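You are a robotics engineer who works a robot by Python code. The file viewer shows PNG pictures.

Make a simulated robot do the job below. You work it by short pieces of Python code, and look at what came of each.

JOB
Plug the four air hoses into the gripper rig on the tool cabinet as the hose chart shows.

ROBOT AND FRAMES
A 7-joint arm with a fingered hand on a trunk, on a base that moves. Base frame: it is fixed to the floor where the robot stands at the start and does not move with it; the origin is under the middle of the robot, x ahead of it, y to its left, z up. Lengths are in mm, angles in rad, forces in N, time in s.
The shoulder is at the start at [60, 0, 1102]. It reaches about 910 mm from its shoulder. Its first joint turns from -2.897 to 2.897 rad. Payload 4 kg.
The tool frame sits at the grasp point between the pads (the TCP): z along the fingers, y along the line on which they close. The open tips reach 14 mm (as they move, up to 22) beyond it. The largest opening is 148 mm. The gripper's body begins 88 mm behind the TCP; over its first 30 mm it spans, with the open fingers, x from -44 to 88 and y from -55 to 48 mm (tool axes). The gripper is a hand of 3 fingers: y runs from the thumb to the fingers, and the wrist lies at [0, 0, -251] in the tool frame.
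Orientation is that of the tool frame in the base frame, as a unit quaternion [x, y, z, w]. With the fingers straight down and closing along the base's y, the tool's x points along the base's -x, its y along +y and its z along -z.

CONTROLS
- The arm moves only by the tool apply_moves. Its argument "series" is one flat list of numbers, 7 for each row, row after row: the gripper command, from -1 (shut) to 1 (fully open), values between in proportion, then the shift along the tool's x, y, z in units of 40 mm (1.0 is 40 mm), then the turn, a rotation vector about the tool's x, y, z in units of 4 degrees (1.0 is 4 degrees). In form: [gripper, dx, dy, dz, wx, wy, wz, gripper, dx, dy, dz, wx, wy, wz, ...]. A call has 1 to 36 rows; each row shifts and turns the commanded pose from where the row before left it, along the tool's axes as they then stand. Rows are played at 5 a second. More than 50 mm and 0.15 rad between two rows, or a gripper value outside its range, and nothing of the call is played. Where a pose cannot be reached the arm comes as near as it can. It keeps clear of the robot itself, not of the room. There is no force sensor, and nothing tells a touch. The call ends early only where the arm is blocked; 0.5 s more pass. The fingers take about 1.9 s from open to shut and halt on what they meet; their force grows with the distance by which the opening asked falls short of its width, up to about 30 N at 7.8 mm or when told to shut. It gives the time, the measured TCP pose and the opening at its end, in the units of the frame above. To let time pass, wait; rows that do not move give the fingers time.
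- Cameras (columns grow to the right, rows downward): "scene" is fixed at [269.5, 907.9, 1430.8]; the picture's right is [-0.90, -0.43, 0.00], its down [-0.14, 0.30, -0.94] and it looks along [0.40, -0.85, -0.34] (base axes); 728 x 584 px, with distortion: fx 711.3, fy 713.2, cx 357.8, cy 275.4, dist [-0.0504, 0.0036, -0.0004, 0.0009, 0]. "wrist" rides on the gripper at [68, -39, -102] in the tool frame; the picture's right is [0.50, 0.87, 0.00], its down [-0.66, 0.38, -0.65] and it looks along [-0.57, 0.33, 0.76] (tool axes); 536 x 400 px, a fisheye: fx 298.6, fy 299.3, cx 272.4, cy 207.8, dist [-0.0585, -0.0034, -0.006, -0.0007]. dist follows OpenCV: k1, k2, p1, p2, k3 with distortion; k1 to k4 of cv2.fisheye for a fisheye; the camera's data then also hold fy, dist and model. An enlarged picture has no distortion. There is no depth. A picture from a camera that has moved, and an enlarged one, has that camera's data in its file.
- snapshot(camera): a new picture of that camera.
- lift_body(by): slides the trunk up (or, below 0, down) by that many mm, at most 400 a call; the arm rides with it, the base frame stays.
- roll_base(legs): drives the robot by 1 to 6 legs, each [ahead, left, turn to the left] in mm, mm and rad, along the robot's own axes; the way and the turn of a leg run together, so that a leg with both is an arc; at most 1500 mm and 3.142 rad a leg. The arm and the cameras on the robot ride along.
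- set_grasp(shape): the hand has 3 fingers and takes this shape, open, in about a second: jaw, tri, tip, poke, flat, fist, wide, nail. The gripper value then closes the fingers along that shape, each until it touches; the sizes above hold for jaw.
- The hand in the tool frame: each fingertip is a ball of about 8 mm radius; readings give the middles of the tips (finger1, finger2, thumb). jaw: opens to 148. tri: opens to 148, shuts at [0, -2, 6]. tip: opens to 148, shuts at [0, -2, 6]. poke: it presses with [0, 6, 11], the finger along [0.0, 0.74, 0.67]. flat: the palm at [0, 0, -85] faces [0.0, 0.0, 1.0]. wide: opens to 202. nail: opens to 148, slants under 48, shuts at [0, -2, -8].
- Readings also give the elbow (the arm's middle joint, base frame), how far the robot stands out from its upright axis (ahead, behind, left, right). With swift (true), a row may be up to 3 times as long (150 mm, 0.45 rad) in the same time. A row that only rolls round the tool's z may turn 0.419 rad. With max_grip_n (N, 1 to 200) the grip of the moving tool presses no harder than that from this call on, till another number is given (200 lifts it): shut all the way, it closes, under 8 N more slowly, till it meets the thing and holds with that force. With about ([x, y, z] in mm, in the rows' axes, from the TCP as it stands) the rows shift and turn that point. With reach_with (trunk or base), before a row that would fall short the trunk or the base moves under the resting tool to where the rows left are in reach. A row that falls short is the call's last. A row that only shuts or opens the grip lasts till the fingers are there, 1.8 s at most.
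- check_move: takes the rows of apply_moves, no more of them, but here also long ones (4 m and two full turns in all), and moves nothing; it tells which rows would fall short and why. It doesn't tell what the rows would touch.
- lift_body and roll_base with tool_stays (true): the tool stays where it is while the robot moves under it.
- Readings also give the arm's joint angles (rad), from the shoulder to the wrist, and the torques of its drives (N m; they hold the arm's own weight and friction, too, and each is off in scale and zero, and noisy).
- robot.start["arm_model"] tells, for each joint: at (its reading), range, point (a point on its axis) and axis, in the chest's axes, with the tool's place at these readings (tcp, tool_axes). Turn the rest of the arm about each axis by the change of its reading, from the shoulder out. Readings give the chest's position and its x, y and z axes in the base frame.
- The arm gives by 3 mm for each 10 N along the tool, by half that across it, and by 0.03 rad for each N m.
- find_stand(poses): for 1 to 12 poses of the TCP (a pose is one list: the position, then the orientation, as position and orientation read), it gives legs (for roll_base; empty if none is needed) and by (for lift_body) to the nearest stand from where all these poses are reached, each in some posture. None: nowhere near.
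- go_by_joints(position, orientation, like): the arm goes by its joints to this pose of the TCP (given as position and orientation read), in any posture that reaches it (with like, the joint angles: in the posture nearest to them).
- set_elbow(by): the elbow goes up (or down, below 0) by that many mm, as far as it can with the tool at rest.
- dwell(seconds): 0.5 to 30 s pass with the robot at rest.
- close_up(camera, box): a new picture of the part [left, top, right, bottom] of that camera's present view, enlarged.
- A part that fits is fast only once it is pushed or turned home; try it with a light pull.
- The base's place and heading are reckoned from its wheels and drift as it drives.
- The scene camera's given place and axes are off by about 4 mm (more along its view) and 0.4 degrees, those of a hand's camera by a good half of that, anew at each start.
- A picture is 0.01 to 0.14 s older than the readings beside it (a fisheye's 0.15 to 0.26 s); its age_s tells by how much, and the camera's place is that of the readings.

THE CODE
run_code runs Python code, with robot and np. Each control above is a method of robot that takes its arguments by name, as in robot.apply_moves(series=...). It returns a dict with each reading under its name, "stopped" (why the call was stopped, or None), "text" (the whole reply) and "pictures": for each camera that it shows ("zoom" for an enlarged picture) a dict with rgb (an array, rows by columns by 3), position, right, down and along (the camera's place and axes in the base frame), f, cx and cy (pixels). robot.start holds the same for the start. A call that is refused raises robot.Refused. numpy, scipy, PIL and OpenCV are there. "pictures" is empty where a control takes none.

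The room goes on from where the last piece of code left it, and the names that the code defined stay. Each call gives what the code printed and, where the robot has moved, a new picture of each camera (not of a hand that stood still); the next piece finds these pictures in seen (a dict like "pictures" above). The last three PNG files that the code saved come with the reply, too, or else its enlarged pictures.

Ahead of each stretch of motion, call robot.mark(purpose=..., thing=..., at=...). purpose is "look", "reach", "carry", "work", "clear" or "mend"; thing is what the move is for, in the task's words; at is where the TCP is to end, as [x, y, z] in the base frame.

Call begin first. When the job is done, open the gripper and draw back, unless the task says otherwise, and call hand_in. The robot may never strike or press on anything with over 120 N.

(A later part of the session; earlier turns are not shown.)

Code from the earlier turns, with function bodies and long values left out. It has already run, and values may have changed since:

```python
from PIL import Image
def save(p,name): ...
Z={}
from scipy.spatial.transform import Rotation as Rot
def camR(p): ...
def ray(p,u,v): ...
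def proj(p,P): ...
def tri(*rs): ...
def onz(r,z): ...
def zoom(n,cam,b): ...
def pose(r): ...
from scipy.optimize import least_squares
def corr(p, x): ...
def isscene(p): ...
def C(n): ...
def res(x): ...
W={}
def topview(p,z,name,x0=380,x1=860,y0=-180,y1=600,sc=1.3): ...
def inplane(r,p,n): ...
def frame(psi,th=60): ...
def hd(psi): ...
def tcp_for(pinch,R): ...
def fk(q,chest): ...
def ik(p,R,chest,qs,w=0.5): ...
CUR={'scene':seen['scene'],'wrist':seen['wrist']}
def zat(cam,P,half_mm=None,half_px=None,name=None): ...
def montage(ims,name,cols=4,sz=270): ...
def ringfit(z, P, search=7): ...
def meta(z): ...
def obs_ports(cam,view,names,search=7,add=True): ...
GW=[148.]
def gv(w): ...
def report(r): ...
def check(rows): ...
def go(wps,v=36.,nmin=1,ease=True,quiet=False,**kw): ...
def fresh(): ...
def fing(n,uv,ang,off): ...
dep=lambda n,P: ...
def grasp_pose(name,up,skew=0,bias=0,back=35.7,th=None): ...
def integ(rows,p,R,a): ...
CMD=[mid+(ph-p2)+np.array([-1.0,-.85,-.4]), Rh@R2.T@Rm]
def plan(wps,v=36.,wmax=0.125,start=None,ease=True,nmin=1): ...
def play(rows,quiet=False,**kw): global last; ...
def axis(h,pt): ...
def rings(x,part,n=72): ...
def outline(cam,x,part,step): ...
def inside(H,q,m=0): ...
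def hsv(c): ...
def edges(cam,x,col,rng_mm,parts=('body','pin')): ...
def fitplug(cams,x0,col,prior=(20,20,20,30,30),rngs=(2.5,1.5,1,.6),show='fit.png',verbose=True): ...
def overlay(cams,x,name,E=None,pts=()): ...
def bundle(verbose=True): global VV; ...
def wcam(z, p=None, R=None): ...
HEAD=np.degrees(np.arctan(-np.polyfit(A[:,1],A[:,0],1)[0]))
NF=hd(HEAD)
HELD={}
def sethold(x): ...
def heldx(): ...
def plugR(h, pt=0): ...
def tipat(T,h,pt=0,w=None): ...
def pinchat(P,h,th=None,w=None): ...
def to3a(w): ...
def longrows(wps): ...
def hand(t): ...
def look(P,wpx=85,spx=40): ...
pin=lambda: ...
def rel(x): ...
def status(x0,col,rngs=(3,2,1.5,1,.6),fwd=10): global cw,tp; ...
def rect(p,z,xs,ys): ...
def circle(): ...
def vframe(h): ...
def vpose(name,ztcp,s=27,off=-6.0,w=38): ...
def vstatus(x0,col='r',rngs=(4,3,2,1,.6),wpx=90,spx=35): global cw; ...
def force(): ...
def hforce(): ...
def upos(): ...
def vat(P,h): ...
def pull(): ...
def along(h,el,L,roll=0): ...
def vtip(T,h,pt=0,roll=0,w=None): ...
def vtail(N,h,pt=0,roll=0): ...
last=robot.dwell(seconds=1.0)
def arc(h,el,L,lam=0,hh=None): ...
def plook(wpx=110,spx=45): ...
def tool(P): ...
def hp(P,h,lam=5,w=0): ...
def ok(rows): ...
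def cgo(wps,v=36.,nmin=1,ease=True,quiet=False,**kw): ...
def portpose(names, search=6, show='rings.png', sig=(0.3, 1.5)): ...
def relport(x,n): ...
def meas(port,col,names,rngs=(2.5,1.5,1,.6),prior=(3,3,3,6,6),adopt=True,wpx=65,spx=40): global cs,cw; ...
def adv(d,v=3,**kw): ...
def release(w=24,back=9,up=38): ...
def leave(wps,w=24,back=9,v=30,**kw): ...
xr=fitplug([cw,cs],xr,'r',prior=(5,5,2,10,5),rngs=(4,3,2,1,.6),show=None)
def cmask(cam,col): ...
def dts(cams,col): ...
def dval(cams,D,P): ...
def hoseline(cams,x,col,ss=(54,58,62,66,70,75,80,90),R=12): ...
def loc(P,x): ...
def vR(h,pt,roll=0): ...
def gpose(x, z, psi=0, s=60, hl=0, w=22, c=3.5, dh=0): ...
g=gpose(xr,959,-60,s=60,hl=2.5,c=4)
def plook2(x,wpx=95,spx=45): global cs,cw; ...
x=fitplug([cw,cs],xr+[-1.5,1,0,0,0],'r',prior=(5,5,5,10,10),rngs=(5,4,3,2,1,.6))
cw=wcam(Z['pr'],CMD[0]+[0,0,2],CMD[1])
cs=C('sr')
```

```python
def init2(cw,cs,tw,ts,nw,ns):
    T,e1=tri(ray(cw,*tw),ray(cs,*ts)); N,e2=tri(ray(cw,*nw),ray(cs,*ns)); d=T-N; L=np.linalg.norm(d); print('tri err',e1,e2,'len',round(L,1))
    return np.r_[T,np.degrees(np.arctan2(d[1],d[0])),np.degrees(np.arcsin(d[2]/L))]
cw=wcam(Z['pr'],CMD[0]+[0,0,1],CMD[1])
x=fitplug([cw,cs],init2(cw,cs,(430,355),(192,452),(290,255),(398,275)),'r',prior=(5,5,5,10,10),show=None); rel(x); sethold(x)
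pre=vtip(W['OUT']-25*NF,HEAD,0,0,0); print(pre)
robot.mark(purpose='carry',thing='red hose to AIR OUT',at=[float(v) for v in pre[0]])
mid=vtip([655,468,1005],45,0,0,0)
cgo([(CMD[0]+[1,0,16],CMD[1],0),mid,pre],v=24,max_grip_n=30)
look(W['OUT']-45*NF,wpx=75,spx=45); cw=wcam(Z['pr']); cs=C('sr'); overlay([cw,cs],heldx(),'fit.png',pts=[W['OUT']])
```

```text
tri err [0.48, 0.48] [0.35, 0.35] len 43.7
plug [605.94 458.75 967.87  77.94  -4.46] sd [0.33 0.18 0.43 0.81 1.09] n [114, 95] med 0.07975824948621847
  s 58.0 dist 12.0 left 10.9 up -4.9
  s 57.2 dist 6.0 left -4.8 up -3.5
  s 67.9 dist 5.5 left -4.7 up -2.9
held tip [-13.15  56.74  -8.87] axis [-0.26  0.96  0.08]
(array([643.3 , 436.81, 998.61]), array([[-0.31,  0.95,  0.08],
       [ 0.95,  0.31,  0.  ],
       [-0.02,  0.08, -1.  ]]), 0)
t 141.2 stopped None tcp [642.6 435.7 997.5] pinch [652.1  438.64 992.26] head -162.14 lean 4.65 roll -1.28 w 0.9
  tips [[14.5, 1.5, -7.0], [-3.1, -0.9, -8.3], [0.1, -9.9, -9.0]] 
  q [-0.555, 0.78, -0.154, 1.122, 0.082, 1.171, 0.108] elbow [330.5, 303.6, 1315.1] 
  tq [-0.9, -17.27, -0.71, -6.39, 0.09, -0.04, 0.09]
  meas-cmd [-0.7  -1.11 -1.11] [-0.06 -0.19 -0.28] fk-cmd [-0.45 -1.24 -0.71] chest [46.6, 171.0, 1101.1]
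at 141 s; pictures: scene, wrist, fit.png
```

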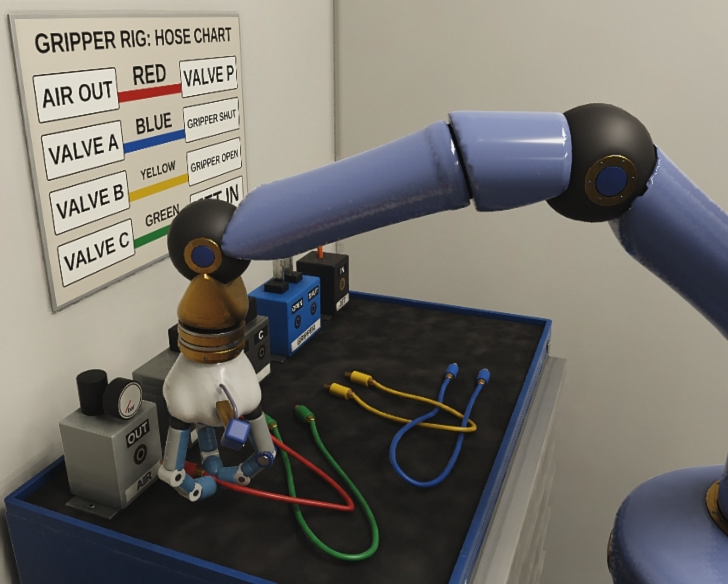

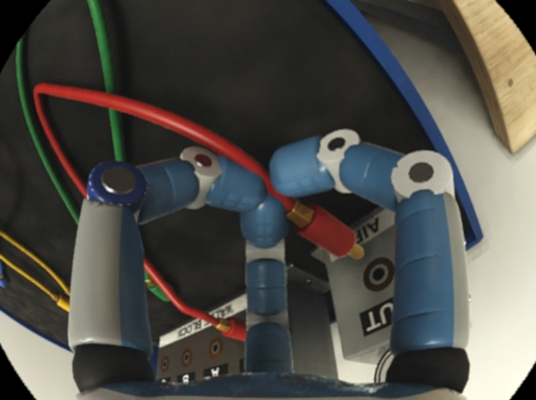

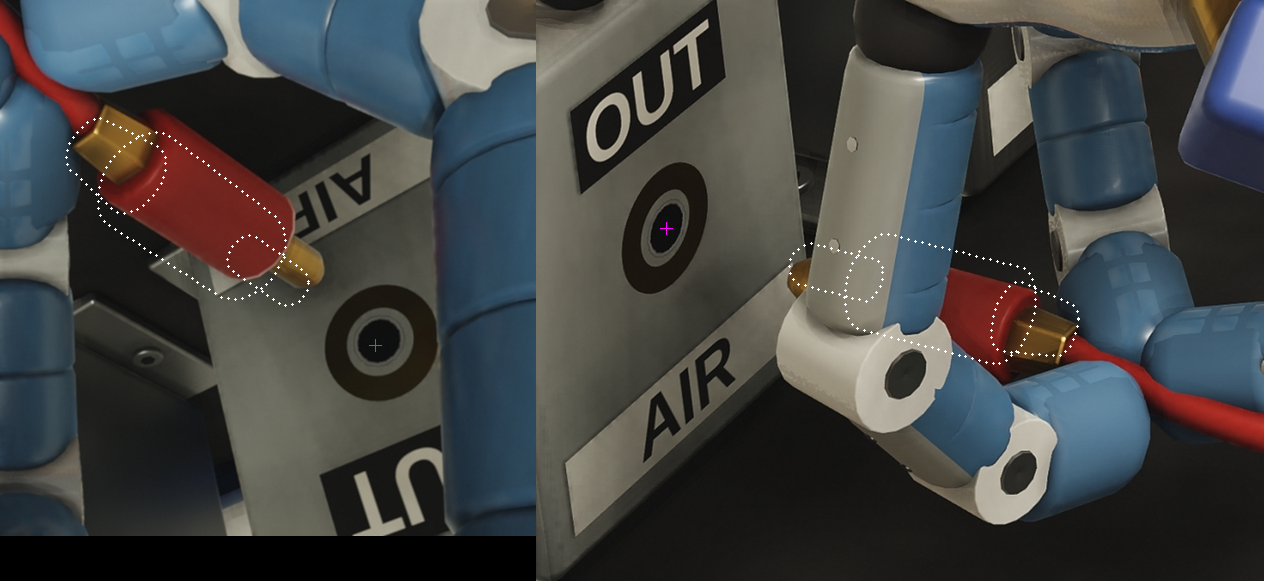

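```python
pp,RR=portpose(['OUT','A','B'],sig=(0.25,1.5)); CMD[0],CMD[1]=pp,RR
cw=wcam(Z['pr']); x=fitplug([cw,cs],init2(cw,cs,(312,272),(262,275),(112,143),(505,337)),'r',prior=(5,5,5,10,10),rngs=(3,2,1,.6)); print(relport(x,'OUT')); rel(x); sethold(x)
```

```text
OUT off mm [ 0.66 -0.92] r 4.25 sc 7.8
A off mm [ 0.33 -1.1 ] r 4.25 sc 10.5
B off mm [ 0.17 -1.13] r 4.25 sc 10.1
pose corr [-0.04 -0.02  0.07  0.32 -1.04  0.39] res [-0.1 -0.  -0.1  0.2  0.2 -0.1]
tri err [0.25, 0.25] [0.21, 0.21] len 41.8
plug [ 698.8   445.19 1012.41    7.41    4.07] sd [0.44 0.24 0.39 0.57 0.87] n [127, 38] med 0.10971088778361307
[-26.48   3.29   0.43   4.34   4.07]
  s 58.0 dist 12.6 left 12.4 up -2.5
  s 57.1 dist 5.5 left -5.4 up -1.1
  s 66.5 dist 4.0 left -3.9 up -0.5
held tip [-8.59 56.19 -9.04] axis [-0.19  0.98  0.01]
at 141 s; pictures: rings.png, fit.png
```

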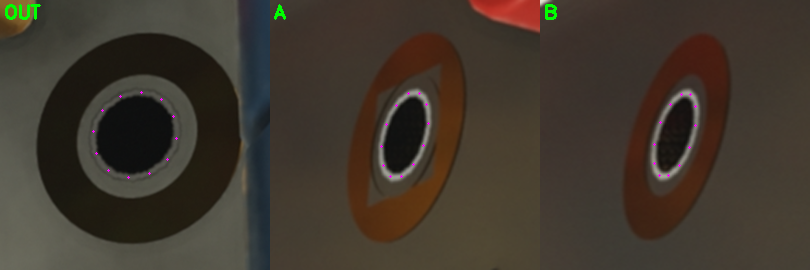

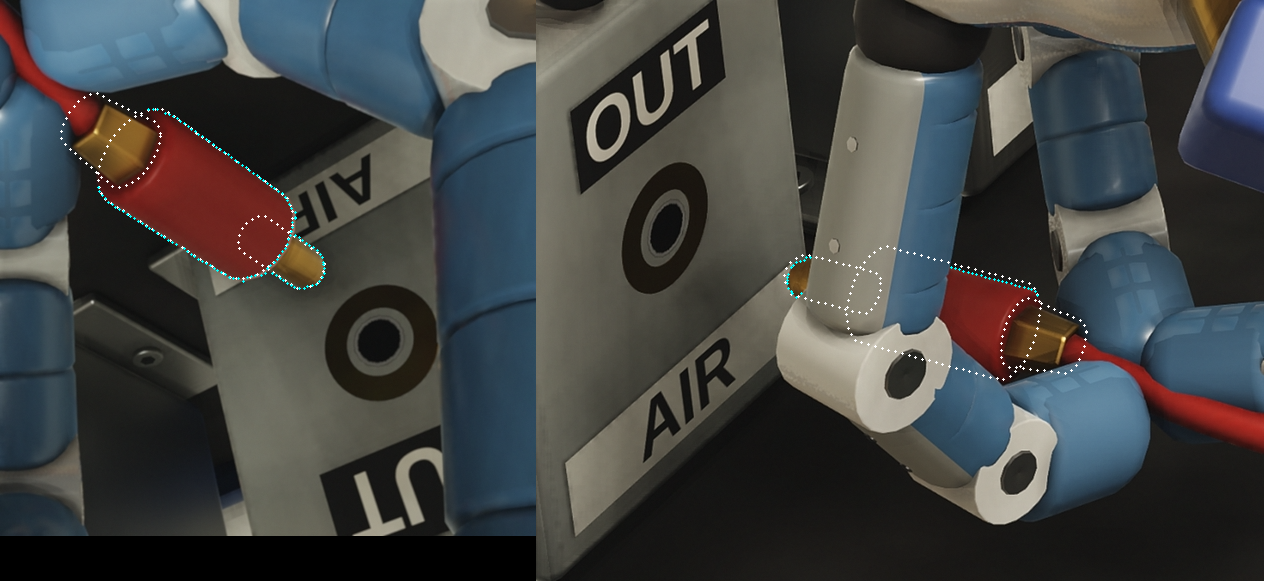

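```python
cgo([vtip(W['OUT']-4*NF,HEAD,1,0,0)],v=12,nmin=4,quiet=True); print(last['fingertips'],pull())
x=meas('OUT','r',['A','B'])
```

```text
[[14.5, 1.5, -7.0], [-3.1, -0.9, -8.3], [0.1, -9.9, -9.0]] [-0.68 -0.19]
A off mm [1.25 1.1 ] r 4.25 sc 10.6
B off mm [1.39 1.09] r 4.25 sc 9.6
pose corr [ 0.02  0.02 -0.11 -0.89 -0.2  -0.56] res [-0.1 -0.3 -0.1  0.2]
plug [ 721.33  443.54 1011.62    3.17    1.04] sd [0.39 0.3  0.44 0.58 0.83] n [128, 34] med 0.12101934395155221
rel port (fwd,left,up,yaw,pitch) [-4.06  0.44 -0.36  0.1   1.04]
  s 58.8 dist 12.2 left 11.9 up -2.6
  s 57.9 dist 6.0 left -5.9 up -1.3
  s 67.4 dist 4.4 left -4.4 up -0.6
at 143 s; pictures: scene, wrist, fit.png
```

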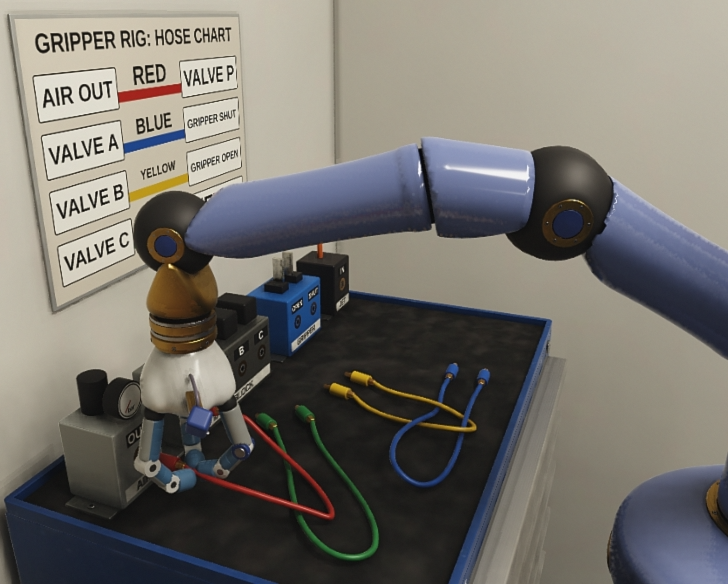

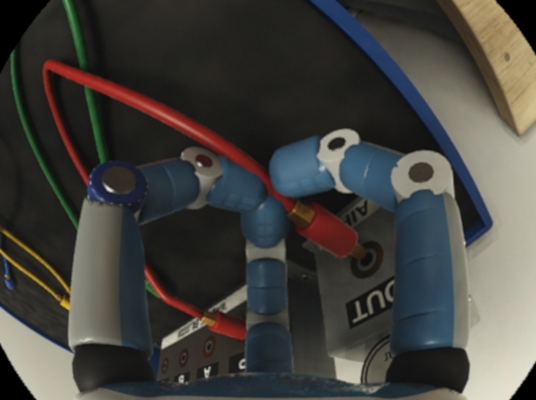

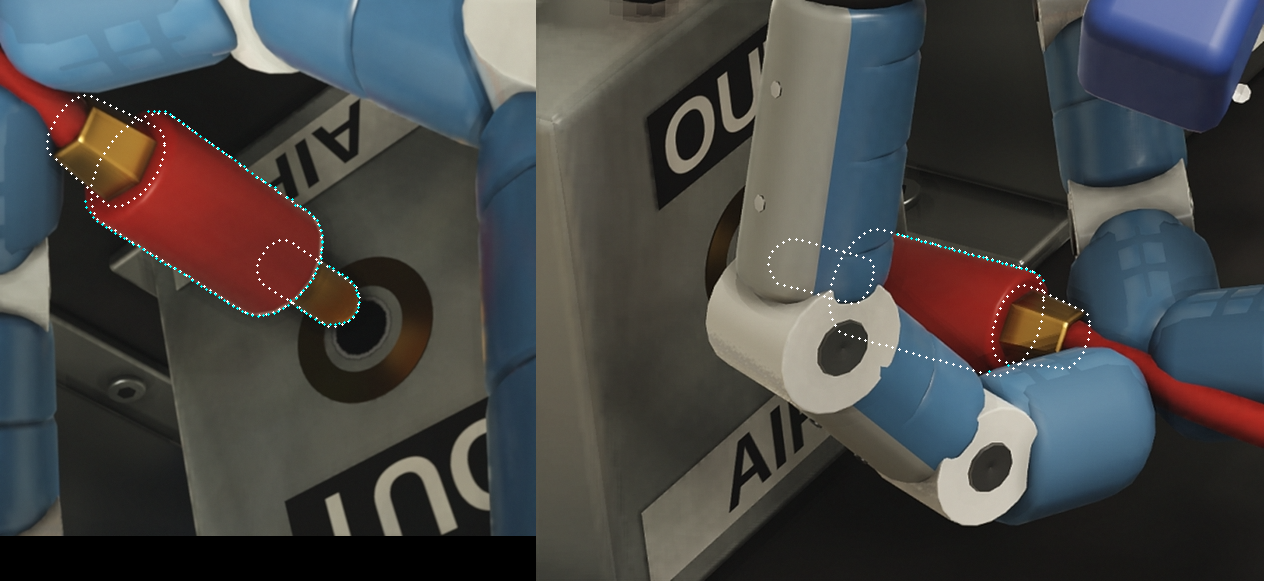

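```python
a=zoom('a','scene',[70,345,180,433]); b=zoom('b','wrist',[320,300,420,400])
```

```text
at 146 s; pictures: a.png, b.png
```

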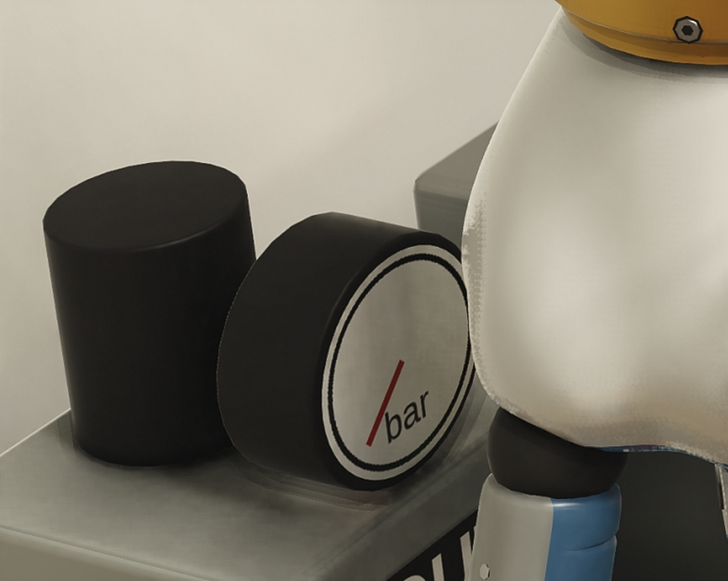

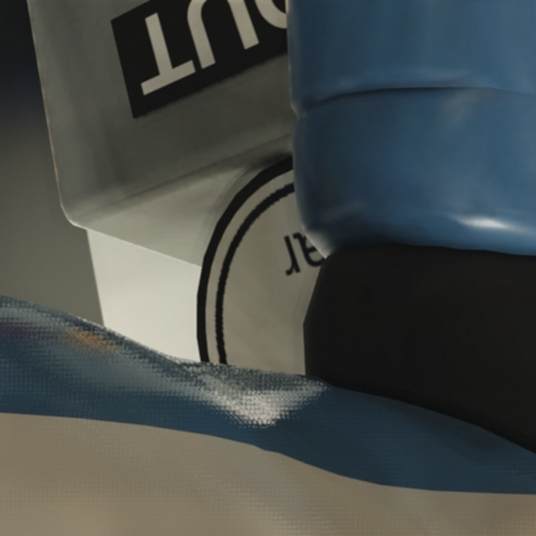

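```python
G,e=tri(ray(C('a'),421,410),ray(wcam(Z['b']),293,258)); print('gauge face',G,e,(G-W['OUT'])@NF)
if (G-W['OUT'])@NF>3:
    sethold(x); F0=pull()
    def push(): 
        f=pull()-F0; return round(float(-(CMD[1]@np.r_[f,0])@NF),1)
    def adv(d,v=3,**kw):
        go([(CMD[0]+d*NF,CMD[1],GW[0])],v=v,nmin=2,quiet=True,**kw); f=push(); print('adv',d,'F',f,(pull()-F0).round(1),last['fingertips'],last['stopped']); return f
    robot.mark(purpose='work',thing='red hose into AIR OUT',at=[float(v) for v in vtip(W['OUT']+14*NF,HEAD,1,0,0)[0]])
    cgo([vtip(W['OUT']+5*NF,HEAD,1,0,0),vtip(W['OUT']+13*NF,HEAD,1,0,0)],v=4,nmin=3,quiet=True); print(push(),last['fingertips'])
    HELD['t']=HELD['t']-1*HELD['a']; x=meas('OUT','r',['A','B'],rngs=(3,2,1,.6))
```

```text
gauge face [ 729.22  440.41 1064.36] [0.72, 0.72] 3.6379439640959297
held tip [-8.06 57.14 -9.23] axis [-0.18  0.98  0.01]
5.8 [[13.7, 0.2, -6.9], [-3.3, -1.8, -7.7], [0.1, -9.9, -9.0]]
A off mm [0.89 0.04] r 4.24 sc 10.0
B off mm [ 0.7  -0.14] r 4.21 sc 9.1
pose corr [-0.02 -0.    0.01 -0.51 -0.38 -0.02] res [-0.6 -0.3  0.4  0.3]
plug [ 736.34  442.56 1011.14    3.42    2.55] sd [0.38 0.41 0.55 0.94 1.14] n [114, 40] med 0.13257159990822082
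rel port (fwd,left,up,yaw,pitch) [10.87 -1.35 -0.84  0.35  2.55]
  s 58.3 dist 12.2 left 12.2 up -0.3
  s 57.2 dist 4.9 left -4.9 up 0.5
  s 65.8 dist 3.6 left -3.0 up 1.9
at 148 s; pictures: scene, wrist, fit.png
```

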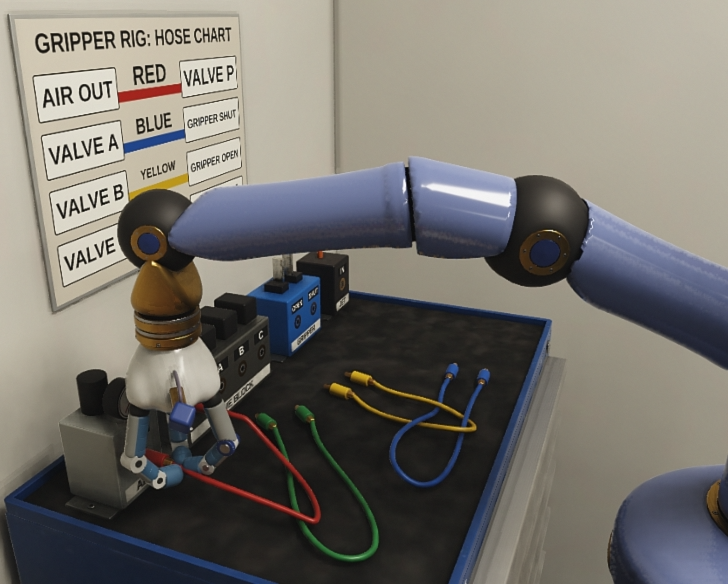

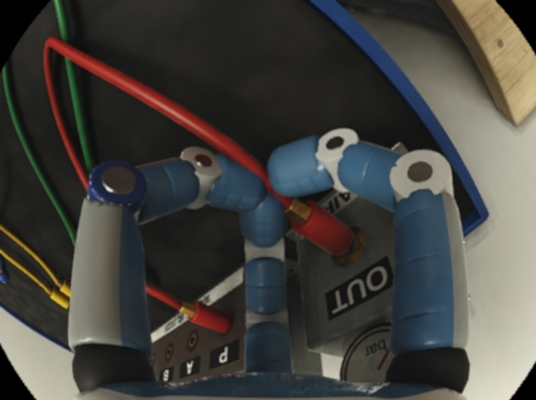

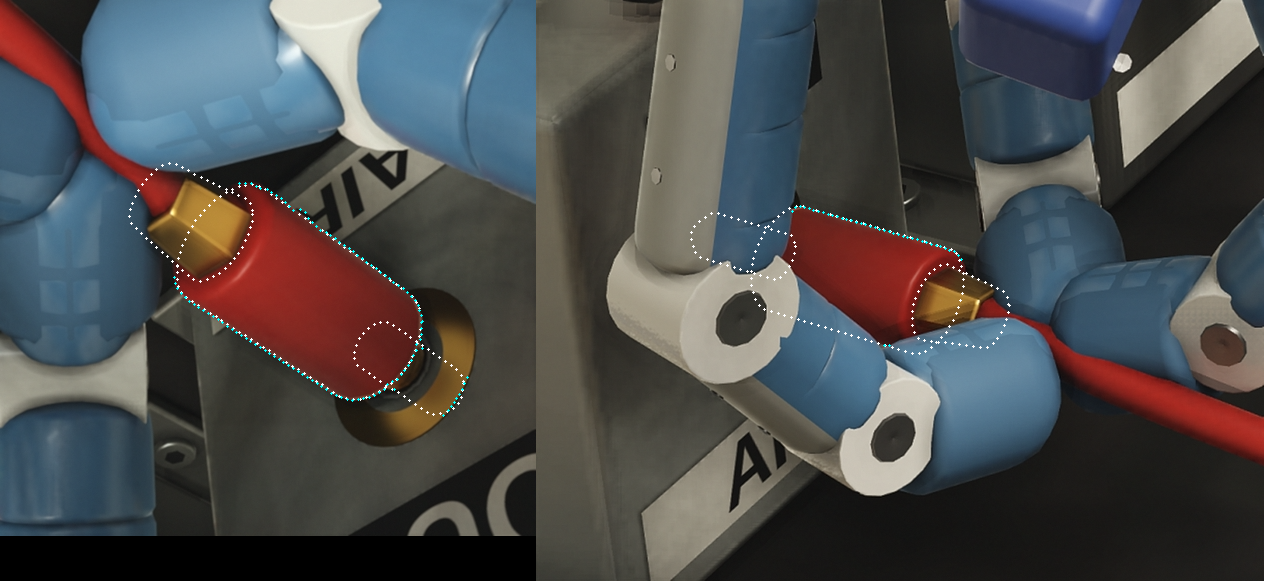

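```python
_edges0=edges; PARTS=[('body','pin')]
def edges(cam,x,col,rng_mm,parts=None): return _edges0(cam,x,col,rng_mm,parts=PARTS[0])
def adv(d,v=3,dz=0,**kw):
    cgo([(CMD[0]+d*NF+[0,0,dz],CMD[1],GW[0])],v=v,nmin=2,quiet=True,**kw); f=push(); print('adv',d,'F',f,(pull()-F0).round(1),last['fingertips'],last['stopped']); return f
def seat(port,col,names,d0=14,search=7):
    global cw,cs
    look(W[port]-25*NF,wpx=65,spx=40); pp,RR=portpose(names,search=search,show=None,sig=(0.2,3.0))
    cw=wcam(Z['pr'],pp,RR); cs=C('sr'); PARTS[0]=('body',)
    try: x=fitplug([cw,cs],np.r_[W[port]+d0*NF,HEAD,0],col,prior=(4,1,1,4,4),rngs=(3,2,1,.6))
    finally: PARTS[0]=('body','pin')
    print('seat',relport(x,port))
    a=axis(x[3],x[4])
    for t in pp+np.array(last['fingertips'])@RR.T:
        d=t-x[:3]; n=d-a*(d@a); print('  s %.1f left %.1f up %.1f'%(-d@a,n@hd(x[3]+90),n[2]))
    return x,pp,RR
f=adv(5,dz=-1.5)
if f<16: f=adv(4)
x,pp,RR=seat('OUT','r',['A','B'])
```

```text
adv 5 F 12.3 [  1.7 -12.2] [[14.1, -1.0, -8.2], [-3.1, -3.4, -8.1], [0.1, -9.9, -9.0]] None
adv 4 F 10.8 [  1.5 -10.7] [[13.6, -1.9, -8.9], [-2.6, -3.9, -7.4], [0.1, -9.9, -9.0]] None
A off mm [1.89 0.22] r 4.22 sc 10.0
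B off mm [ 1.9  -0.01] r 4.21 sc 8.9
pose corr [-0.04 -0.    0.03 -1.42 -0.74 -0.08] res [-0.3 -0.3  0.2  0.3]
plug [ 740.69  441.45 1010.5     2.48    2.91] sd [0.52 0.76 1.12 1.57 2.24] n [100, 46] med 0.12839387513737852
seat [15.16 -2.69 -1.48 -0.59  2.91]
  s 57.3 left 11.5 up 1.0
  s 56.1 left -4.8 up -0.5
  s 62.5 left -3.3 up 1.2
at 150 s; pictures: scene, wrist, fit.png
```

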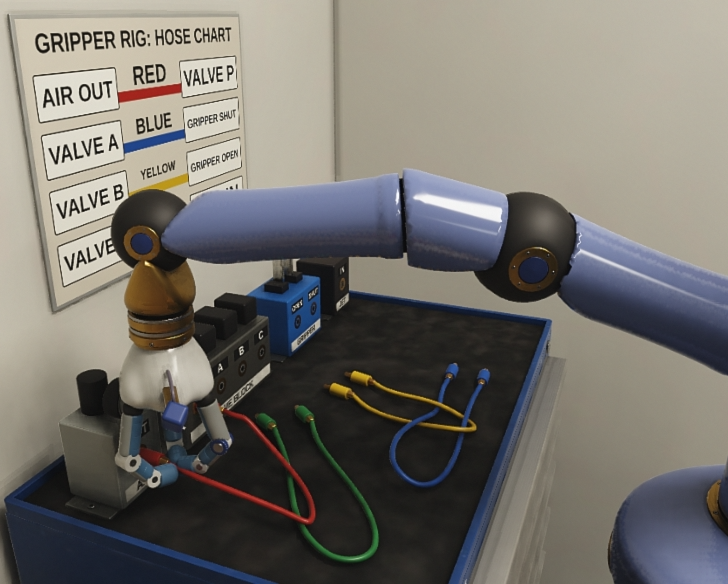

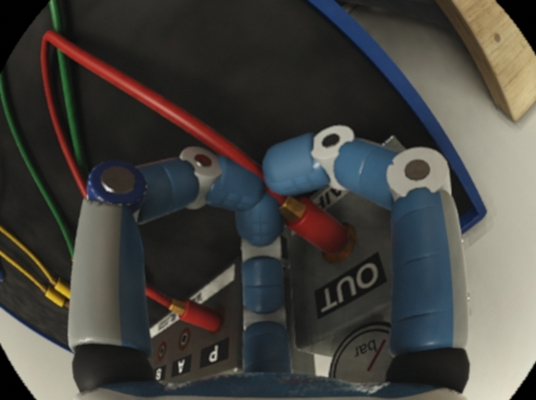

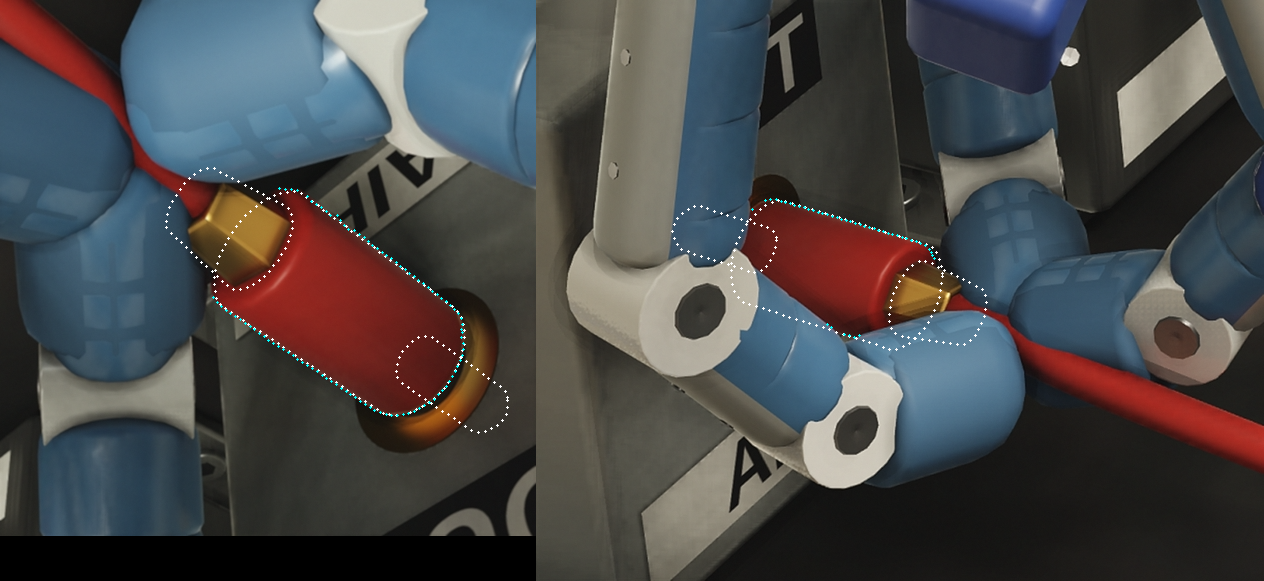

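```python
def seatfit(cams,port,col,d0=14,show='fit.png'):
    y=np.array([d0,0,0,0,0.]); L=hd(HEAD+90)
    def X(y): a=axis(HEAD+y[1],y[2]); return np.r_[W[port]+5*NF+y[3]*L+[0,0,y[4]]+(y[0]-5)*a,HEAD+y[1],y[2]]
    for rg in (3,2,1.3,.8,.6):
        E=[_edges0(c,X(y),col,rg,parts=('body',)) for c in cams]
        def res(y):
            r=[]; x=X(y)
            for c,e in zip(cams,E):
                uv=proj(c,rings(x,'body')); r+=[((uv[a]*(1-t)+uv[b]*t-q)@n)/sc/0.25 for p,a,b,t,q,n,sc in e]
            return np.array(r)
        def full(y):
            r=res(y); fs=max(1,rg*1.5); r=np.sign(r)*fs*np.sqrt(np.log1p((r/fs)**2)); return np.r_[r*.5,(y[0]-d0)/5,y[1:3]/2.5,y[3:]/0.15]
        y=least_squares(full,y).x
    print(port,'depth %.2f yaw %.1f pitch %.1f off %.2f %.2f'%tuple(y),'n',[len(e) for e in E],'med %.2f'%(np.median(np.abs(res(y)))*.25))
    if show: overlay(cams,X(y),show,E)
    return y,X(y)
y,x=seatfit([cw,cs],'OUT','r')
zp=zat('wrist',W['P']-15*NF,half_px=40); seatfit([wcam(zp,pp,RR)],'P','r',show='fit2.png')
```

```text
OUT depth 13.78 yaw 4.5 pitch 6.5 off -0.14 -0.02 n [92, 45] med 0.20
P depth 16.70 yaw 1.8 pitch -0.5 off -0.06 0.09 n [67] med 0.10
at 150 s; pictures: fit.png, fit2.png
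```

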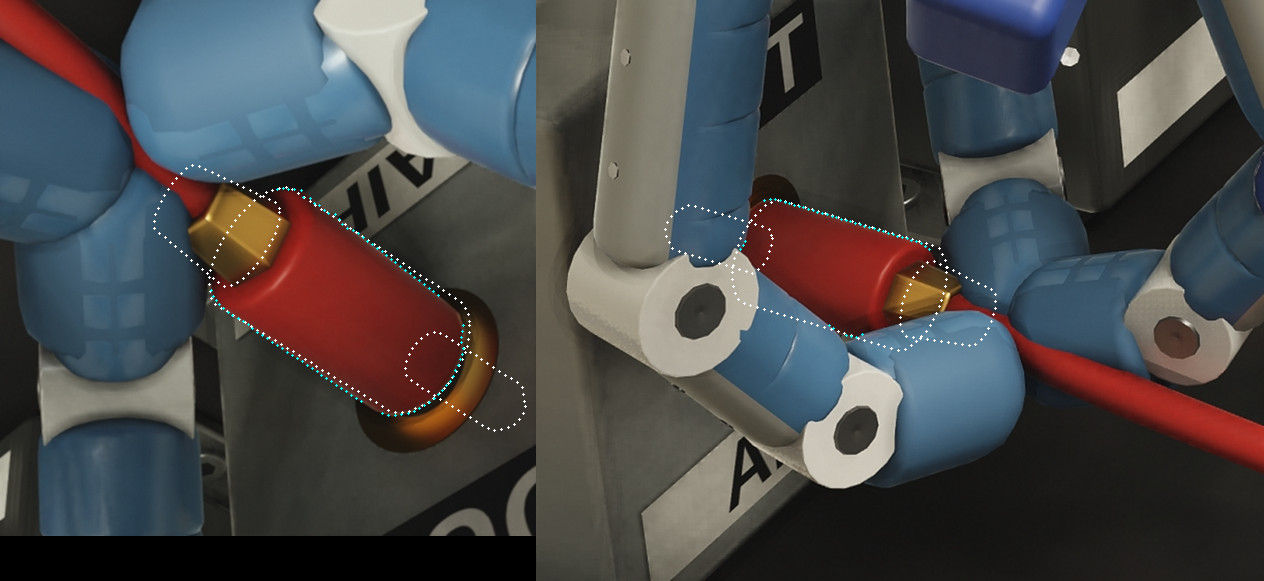

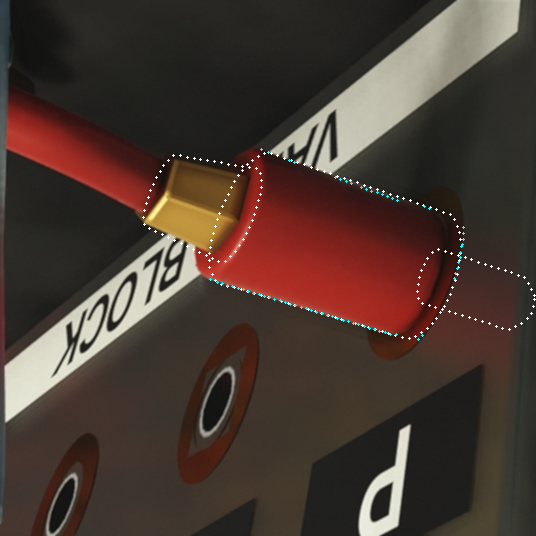

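```python
def sview(port,name):
    return zat('scene',W[port]-22*NF,half_px=22,name=name)
def sbs(names,out='cmp.png'):
    Image.fromarray(np.hstack([np.asarray(Z[n]['rgb']).astype(np.uint8) for n in names])).save(out)
fresh(); sview('OUT','s0'); f=adv(4,dz=-0.5); sview('OUT','s1'); sbs(['s0','s1'])
for n in ('s0','s1'): seatfit([C(n)],'OUT','r',show=None)
```

```text
adv 4 F 20.8 [  1.9 -20.8] [[13.6, -1.9, -8.9], [-3.4, -3.7, -9.0], [-0.1, -10.4, -9.2]] None
OUT depth 14.05 yaw -1.1 pitch 1.9 off 0.03 -0.03 n [45] med 0.04
OUT depth 14.51 yaw -1.6 pitch 2.0 off 0.03 -0.04 n [48] med 0.04
at 151 s; pictures: scene, wrist, cmp.png
```

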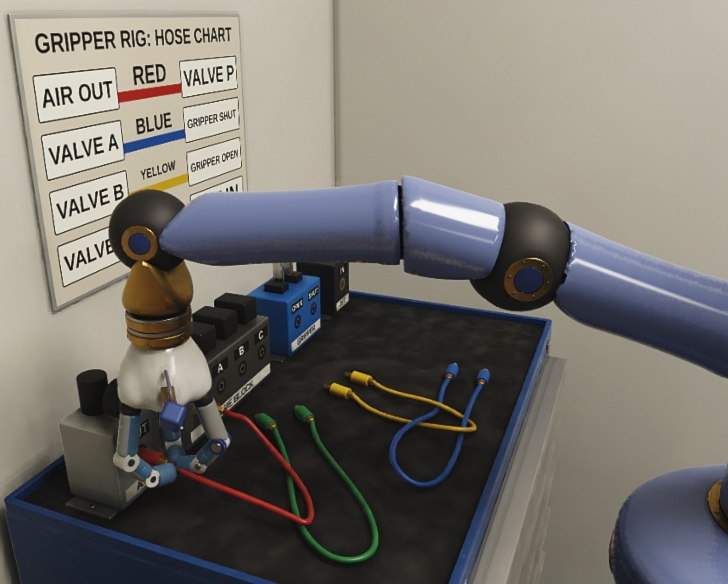

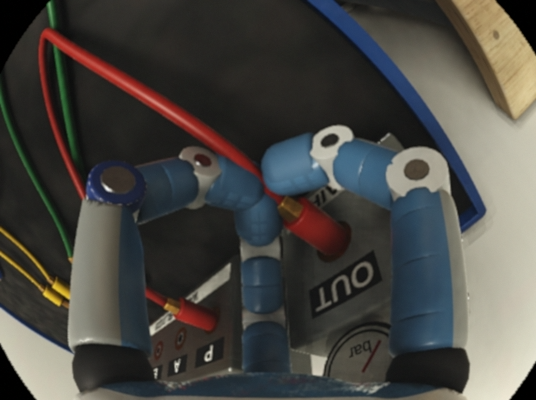

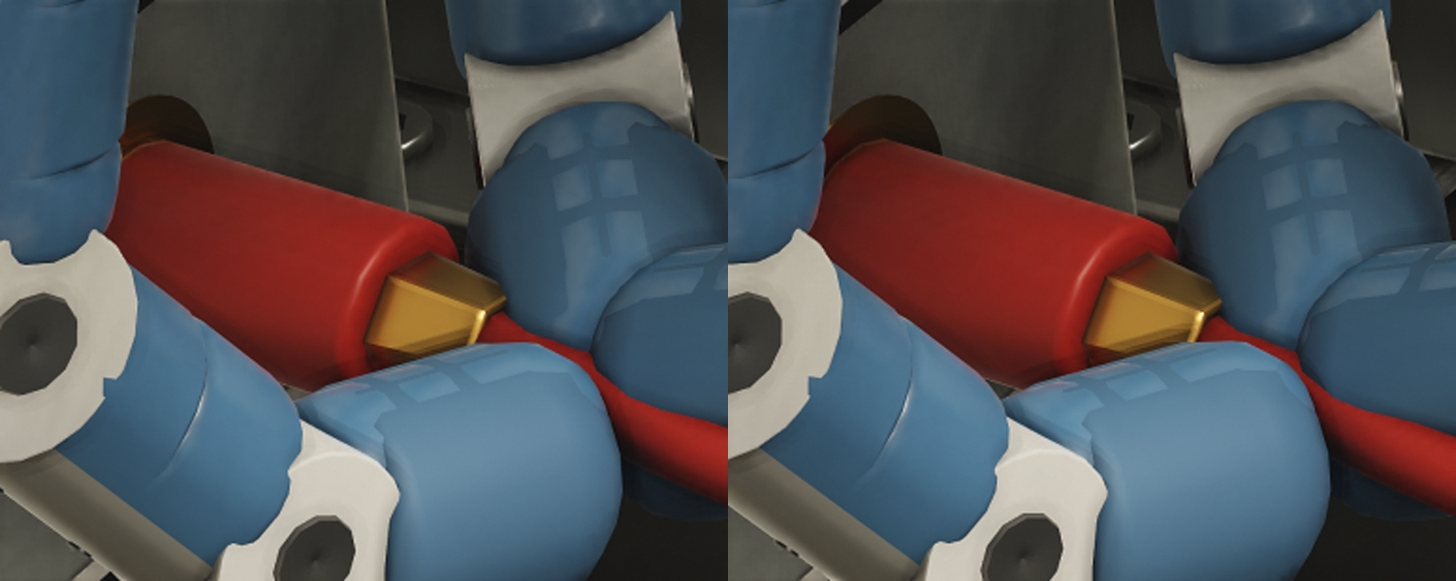

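```python
f=adv(-17,v=5); sview('OUT','s2'); seatfit([C('s2')],'OUT','r',show=None); sbs(['s1','s2'])
```

```text
adv -17 F -10.1 [-1.3 10.1] [[13.8, -0.3, -8.4], [-2.2, -0.9, -8.5], [0.0, -8.1, -8.1]] None
OUT depth 13.66 yaw -1.4 pitch 1.6 off 0.02 -0.02 n [38] med 0.01
at 152 s; pictures: scene, wrist, cmp.png
```

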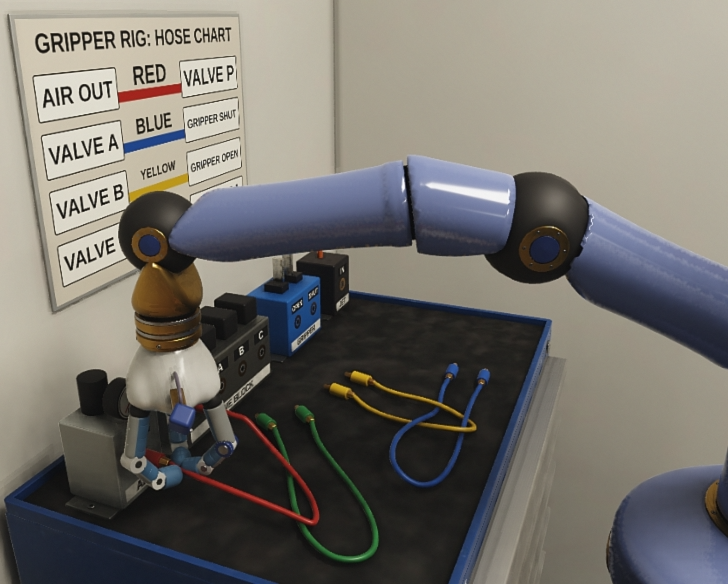

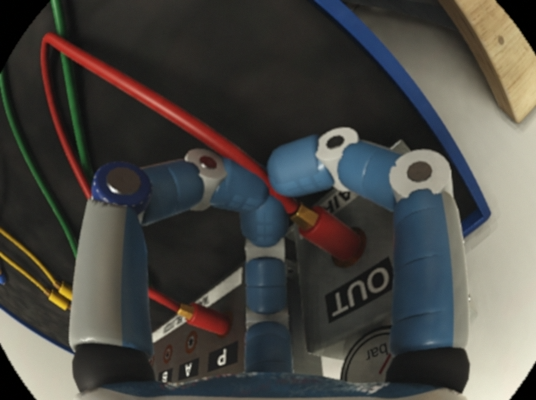

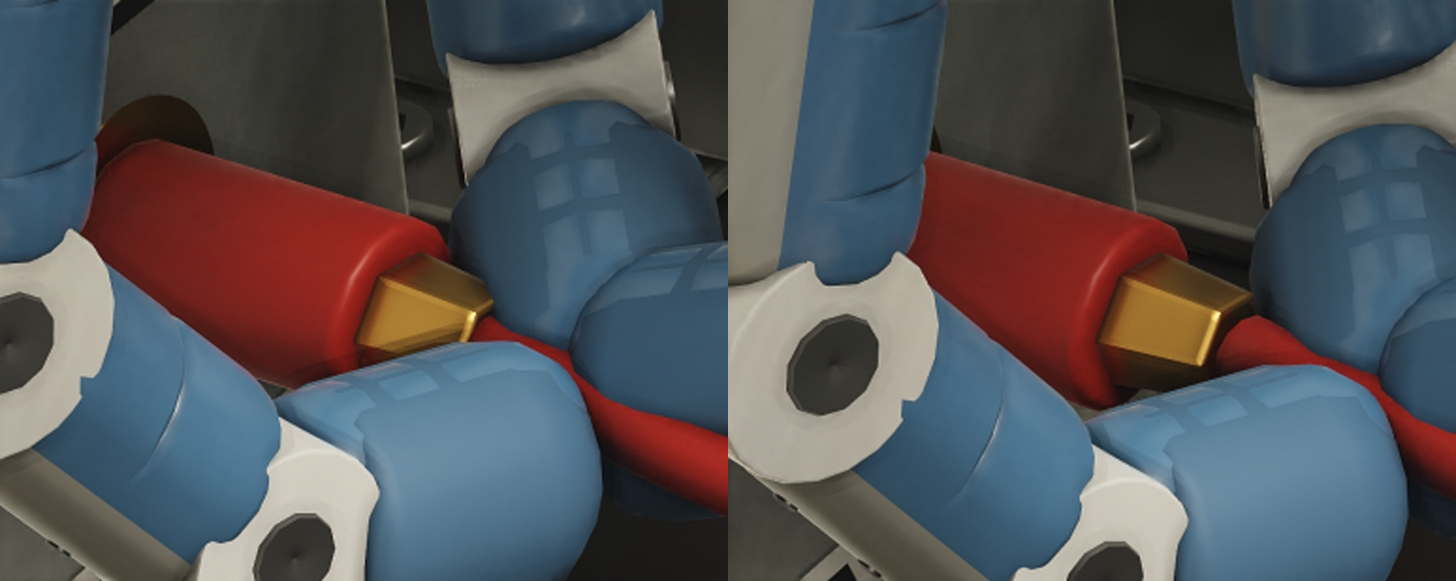

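```python
fresh(); z=zoom('b','scene',[420,350,510,422]); topview(C(CUR['scene']),966,'top.png')
```

```text
at 152 s; pictures: b.png, top.png
```

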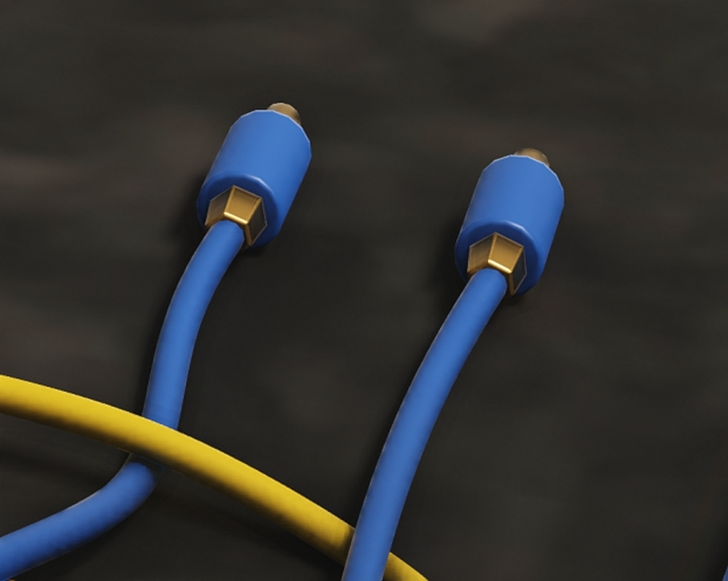

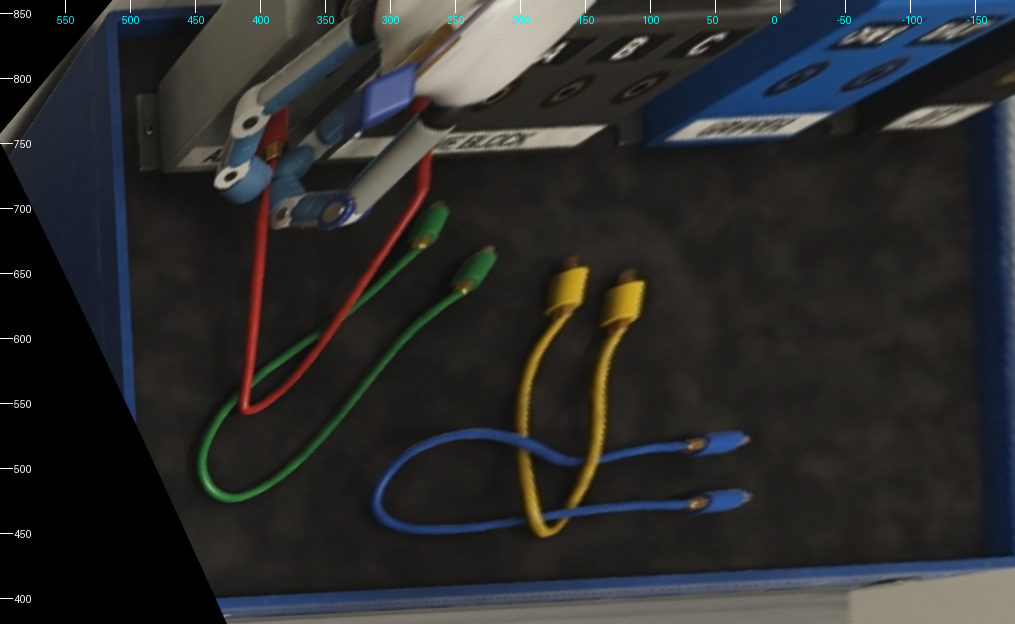

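```python
def lying(cam,tip,nutend,col,show='fit.png',z=969.3):
    T=onz(ray(cam,*tip),z); N=onz(ray(cam,*nutend),z); d=T-N; h=np.degrees(np.arctan2(d[1],d[0])); x0=np.r_[N+49.5*hd(h),h,0]
    return fitplug([cam],x0,col,prior=(5,5,.15,10,.3),rngs=(3,2,1,.6),show=show)
xb1=lying(C('b'),(284,116),(229,232),'b'); xb2=lying(C('b'),(532,162),(490,280),'b',show='fit2.png')
```

```text
plug [518.75  35.93 969.3  -83.35  -2.68] sd [0.28 0.77 0.3  0.53 0.81] n [87] med 0.027079938176575606
plug [474.94  34.2  969.32 -82.92  -2.05] sd [0.3  1.15 0.3  0.53 1.35] n [85] med 0.0626379759859181
at 152 s; pictures: fit.png, fit2.png
```

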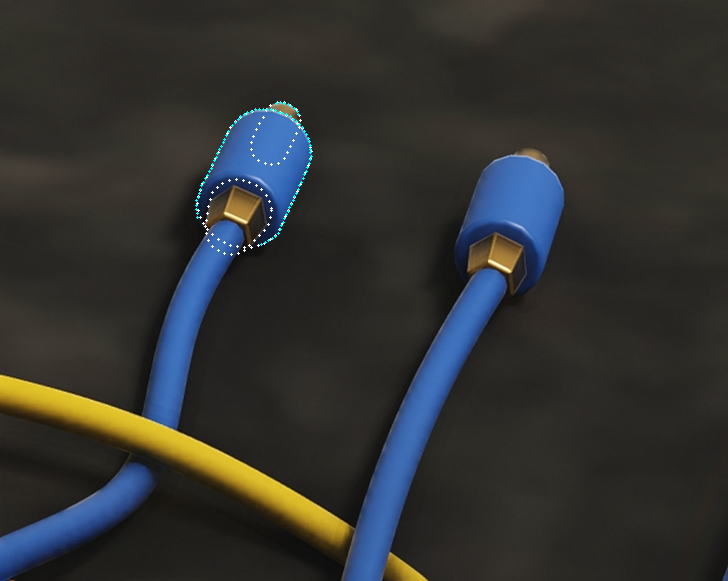

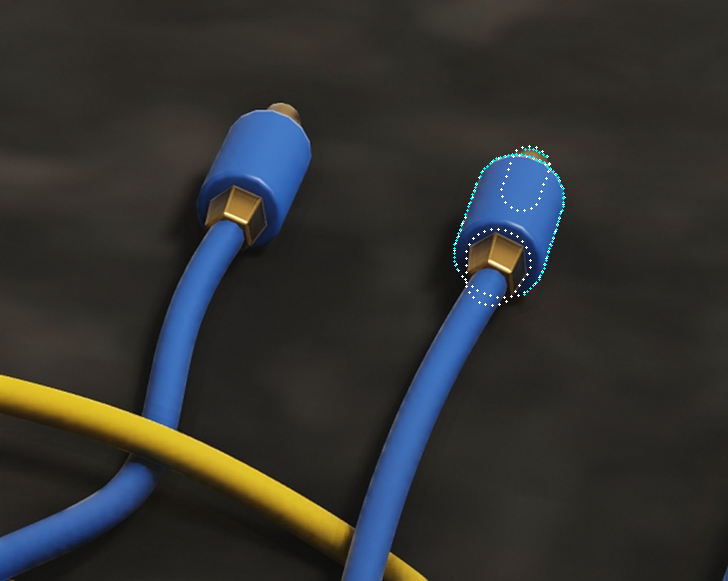

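```python
LF=hd(HEAD+90)
def letgo(thing,w=28,back=9,left=0):
    p,R=CMD[0].copy(),CMD[1].copy()
    robot.mark(purpose='clear',thing=thing,at=[float(v) for v in p-(back+8)*NF+left*LF+[0,0,30]])
    d=R.T@((-back*NF+left*LF)/2)/40
    play([[gv(w),0,0,0,0,0,0]]+[[gv(w),*d,0,0,0]]*2,quiet=True); print('open',last['grip_width'],last['fingertips'])
    return (CMD[0]-8*NF+[0,0,26],R,w)
def hover(x,col,z=990):
    global cw,cs
    look(x[:3]-52*hd(x[3]),wpx=90,spx=38); cw=wcam(Z['pr']); cs=C('sr'); x=fitplug([cw,cs],x,col,prior=(5,5,2,10,5),rngs=(4,3,2,1,.6),show=None)
    print(hoseline([cw,cs],x,col,ss=(56,60,65,70,80),R=9))
    overlay([cw,cs],x,'fit.png',pts=CMD[0]+np.array(last['fingertips'])@CMD[1].T-[0,0,CMD[0][2]-959]); return x
up=letgo('red hose at AIR OUT',30,9,-4)
hov=gpose(xb1,988,0,s=60,w=22,c=3.5)
robot.mark(purpose='reach',thing='blue hose, first plug',at=[float(v) for v in gpose(xb1,959,0)[0]])
cgo([up,hp([625,400,1052],-80,0,26),hp([540,170,1040],-83,0,22),hov],v=40)
xb1=hover(xb1,'b')
```

```text
open 30.8 [[19.7, 11.4, -7.4], [-19.3, 11.7, -8.2], [-0.1, -23.0, -9.1]]
t 157.6 stopped None tcp [514.4  96.9 987.9] pinch [523.82  98.03 981.87] head -173.27 lean 0.23 roll 0.17 w 22.1
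  tips [[16.9, 9.2, -8.2], [-17.3, 9.2, -7.9], [-0.2, -19.0, -7.4]] 
  q [-0.096, 0.33, -0.326, 1.929, 0.134, 0.906, -0.415] elbow [245.7, 177.0, 1409.2] 
  tq [-0.75, -10.47, -0.75, -5.4, 0.06, -0.02, -0.02]
  meas-cmd [-0.88  0.97 -0.1 ] [0.15 0.17 0.08] fk-cmd [-1.84  1.49 -1.15] chest [46.0, 170.0, 1102.3]
plug [519.24  30.14 966.98 -84.8   -2.22] sd [0.39 0.8  0.73 0.75 1.22] n [94, 38] med 0.1377561390199487
[[ 56.     2.5  963.     3.     2.65]
 [ 60.     2.25 963.75   2.99   2.72]
 [ 65.     2.5  963.     3.13   2.71]
 [ 70.     2.   964.     3.07   2.85]
 [ 80.     1.5  963.     3.02   2.84]]
at 158 s; pictures: scene, wrist, fit.png
```

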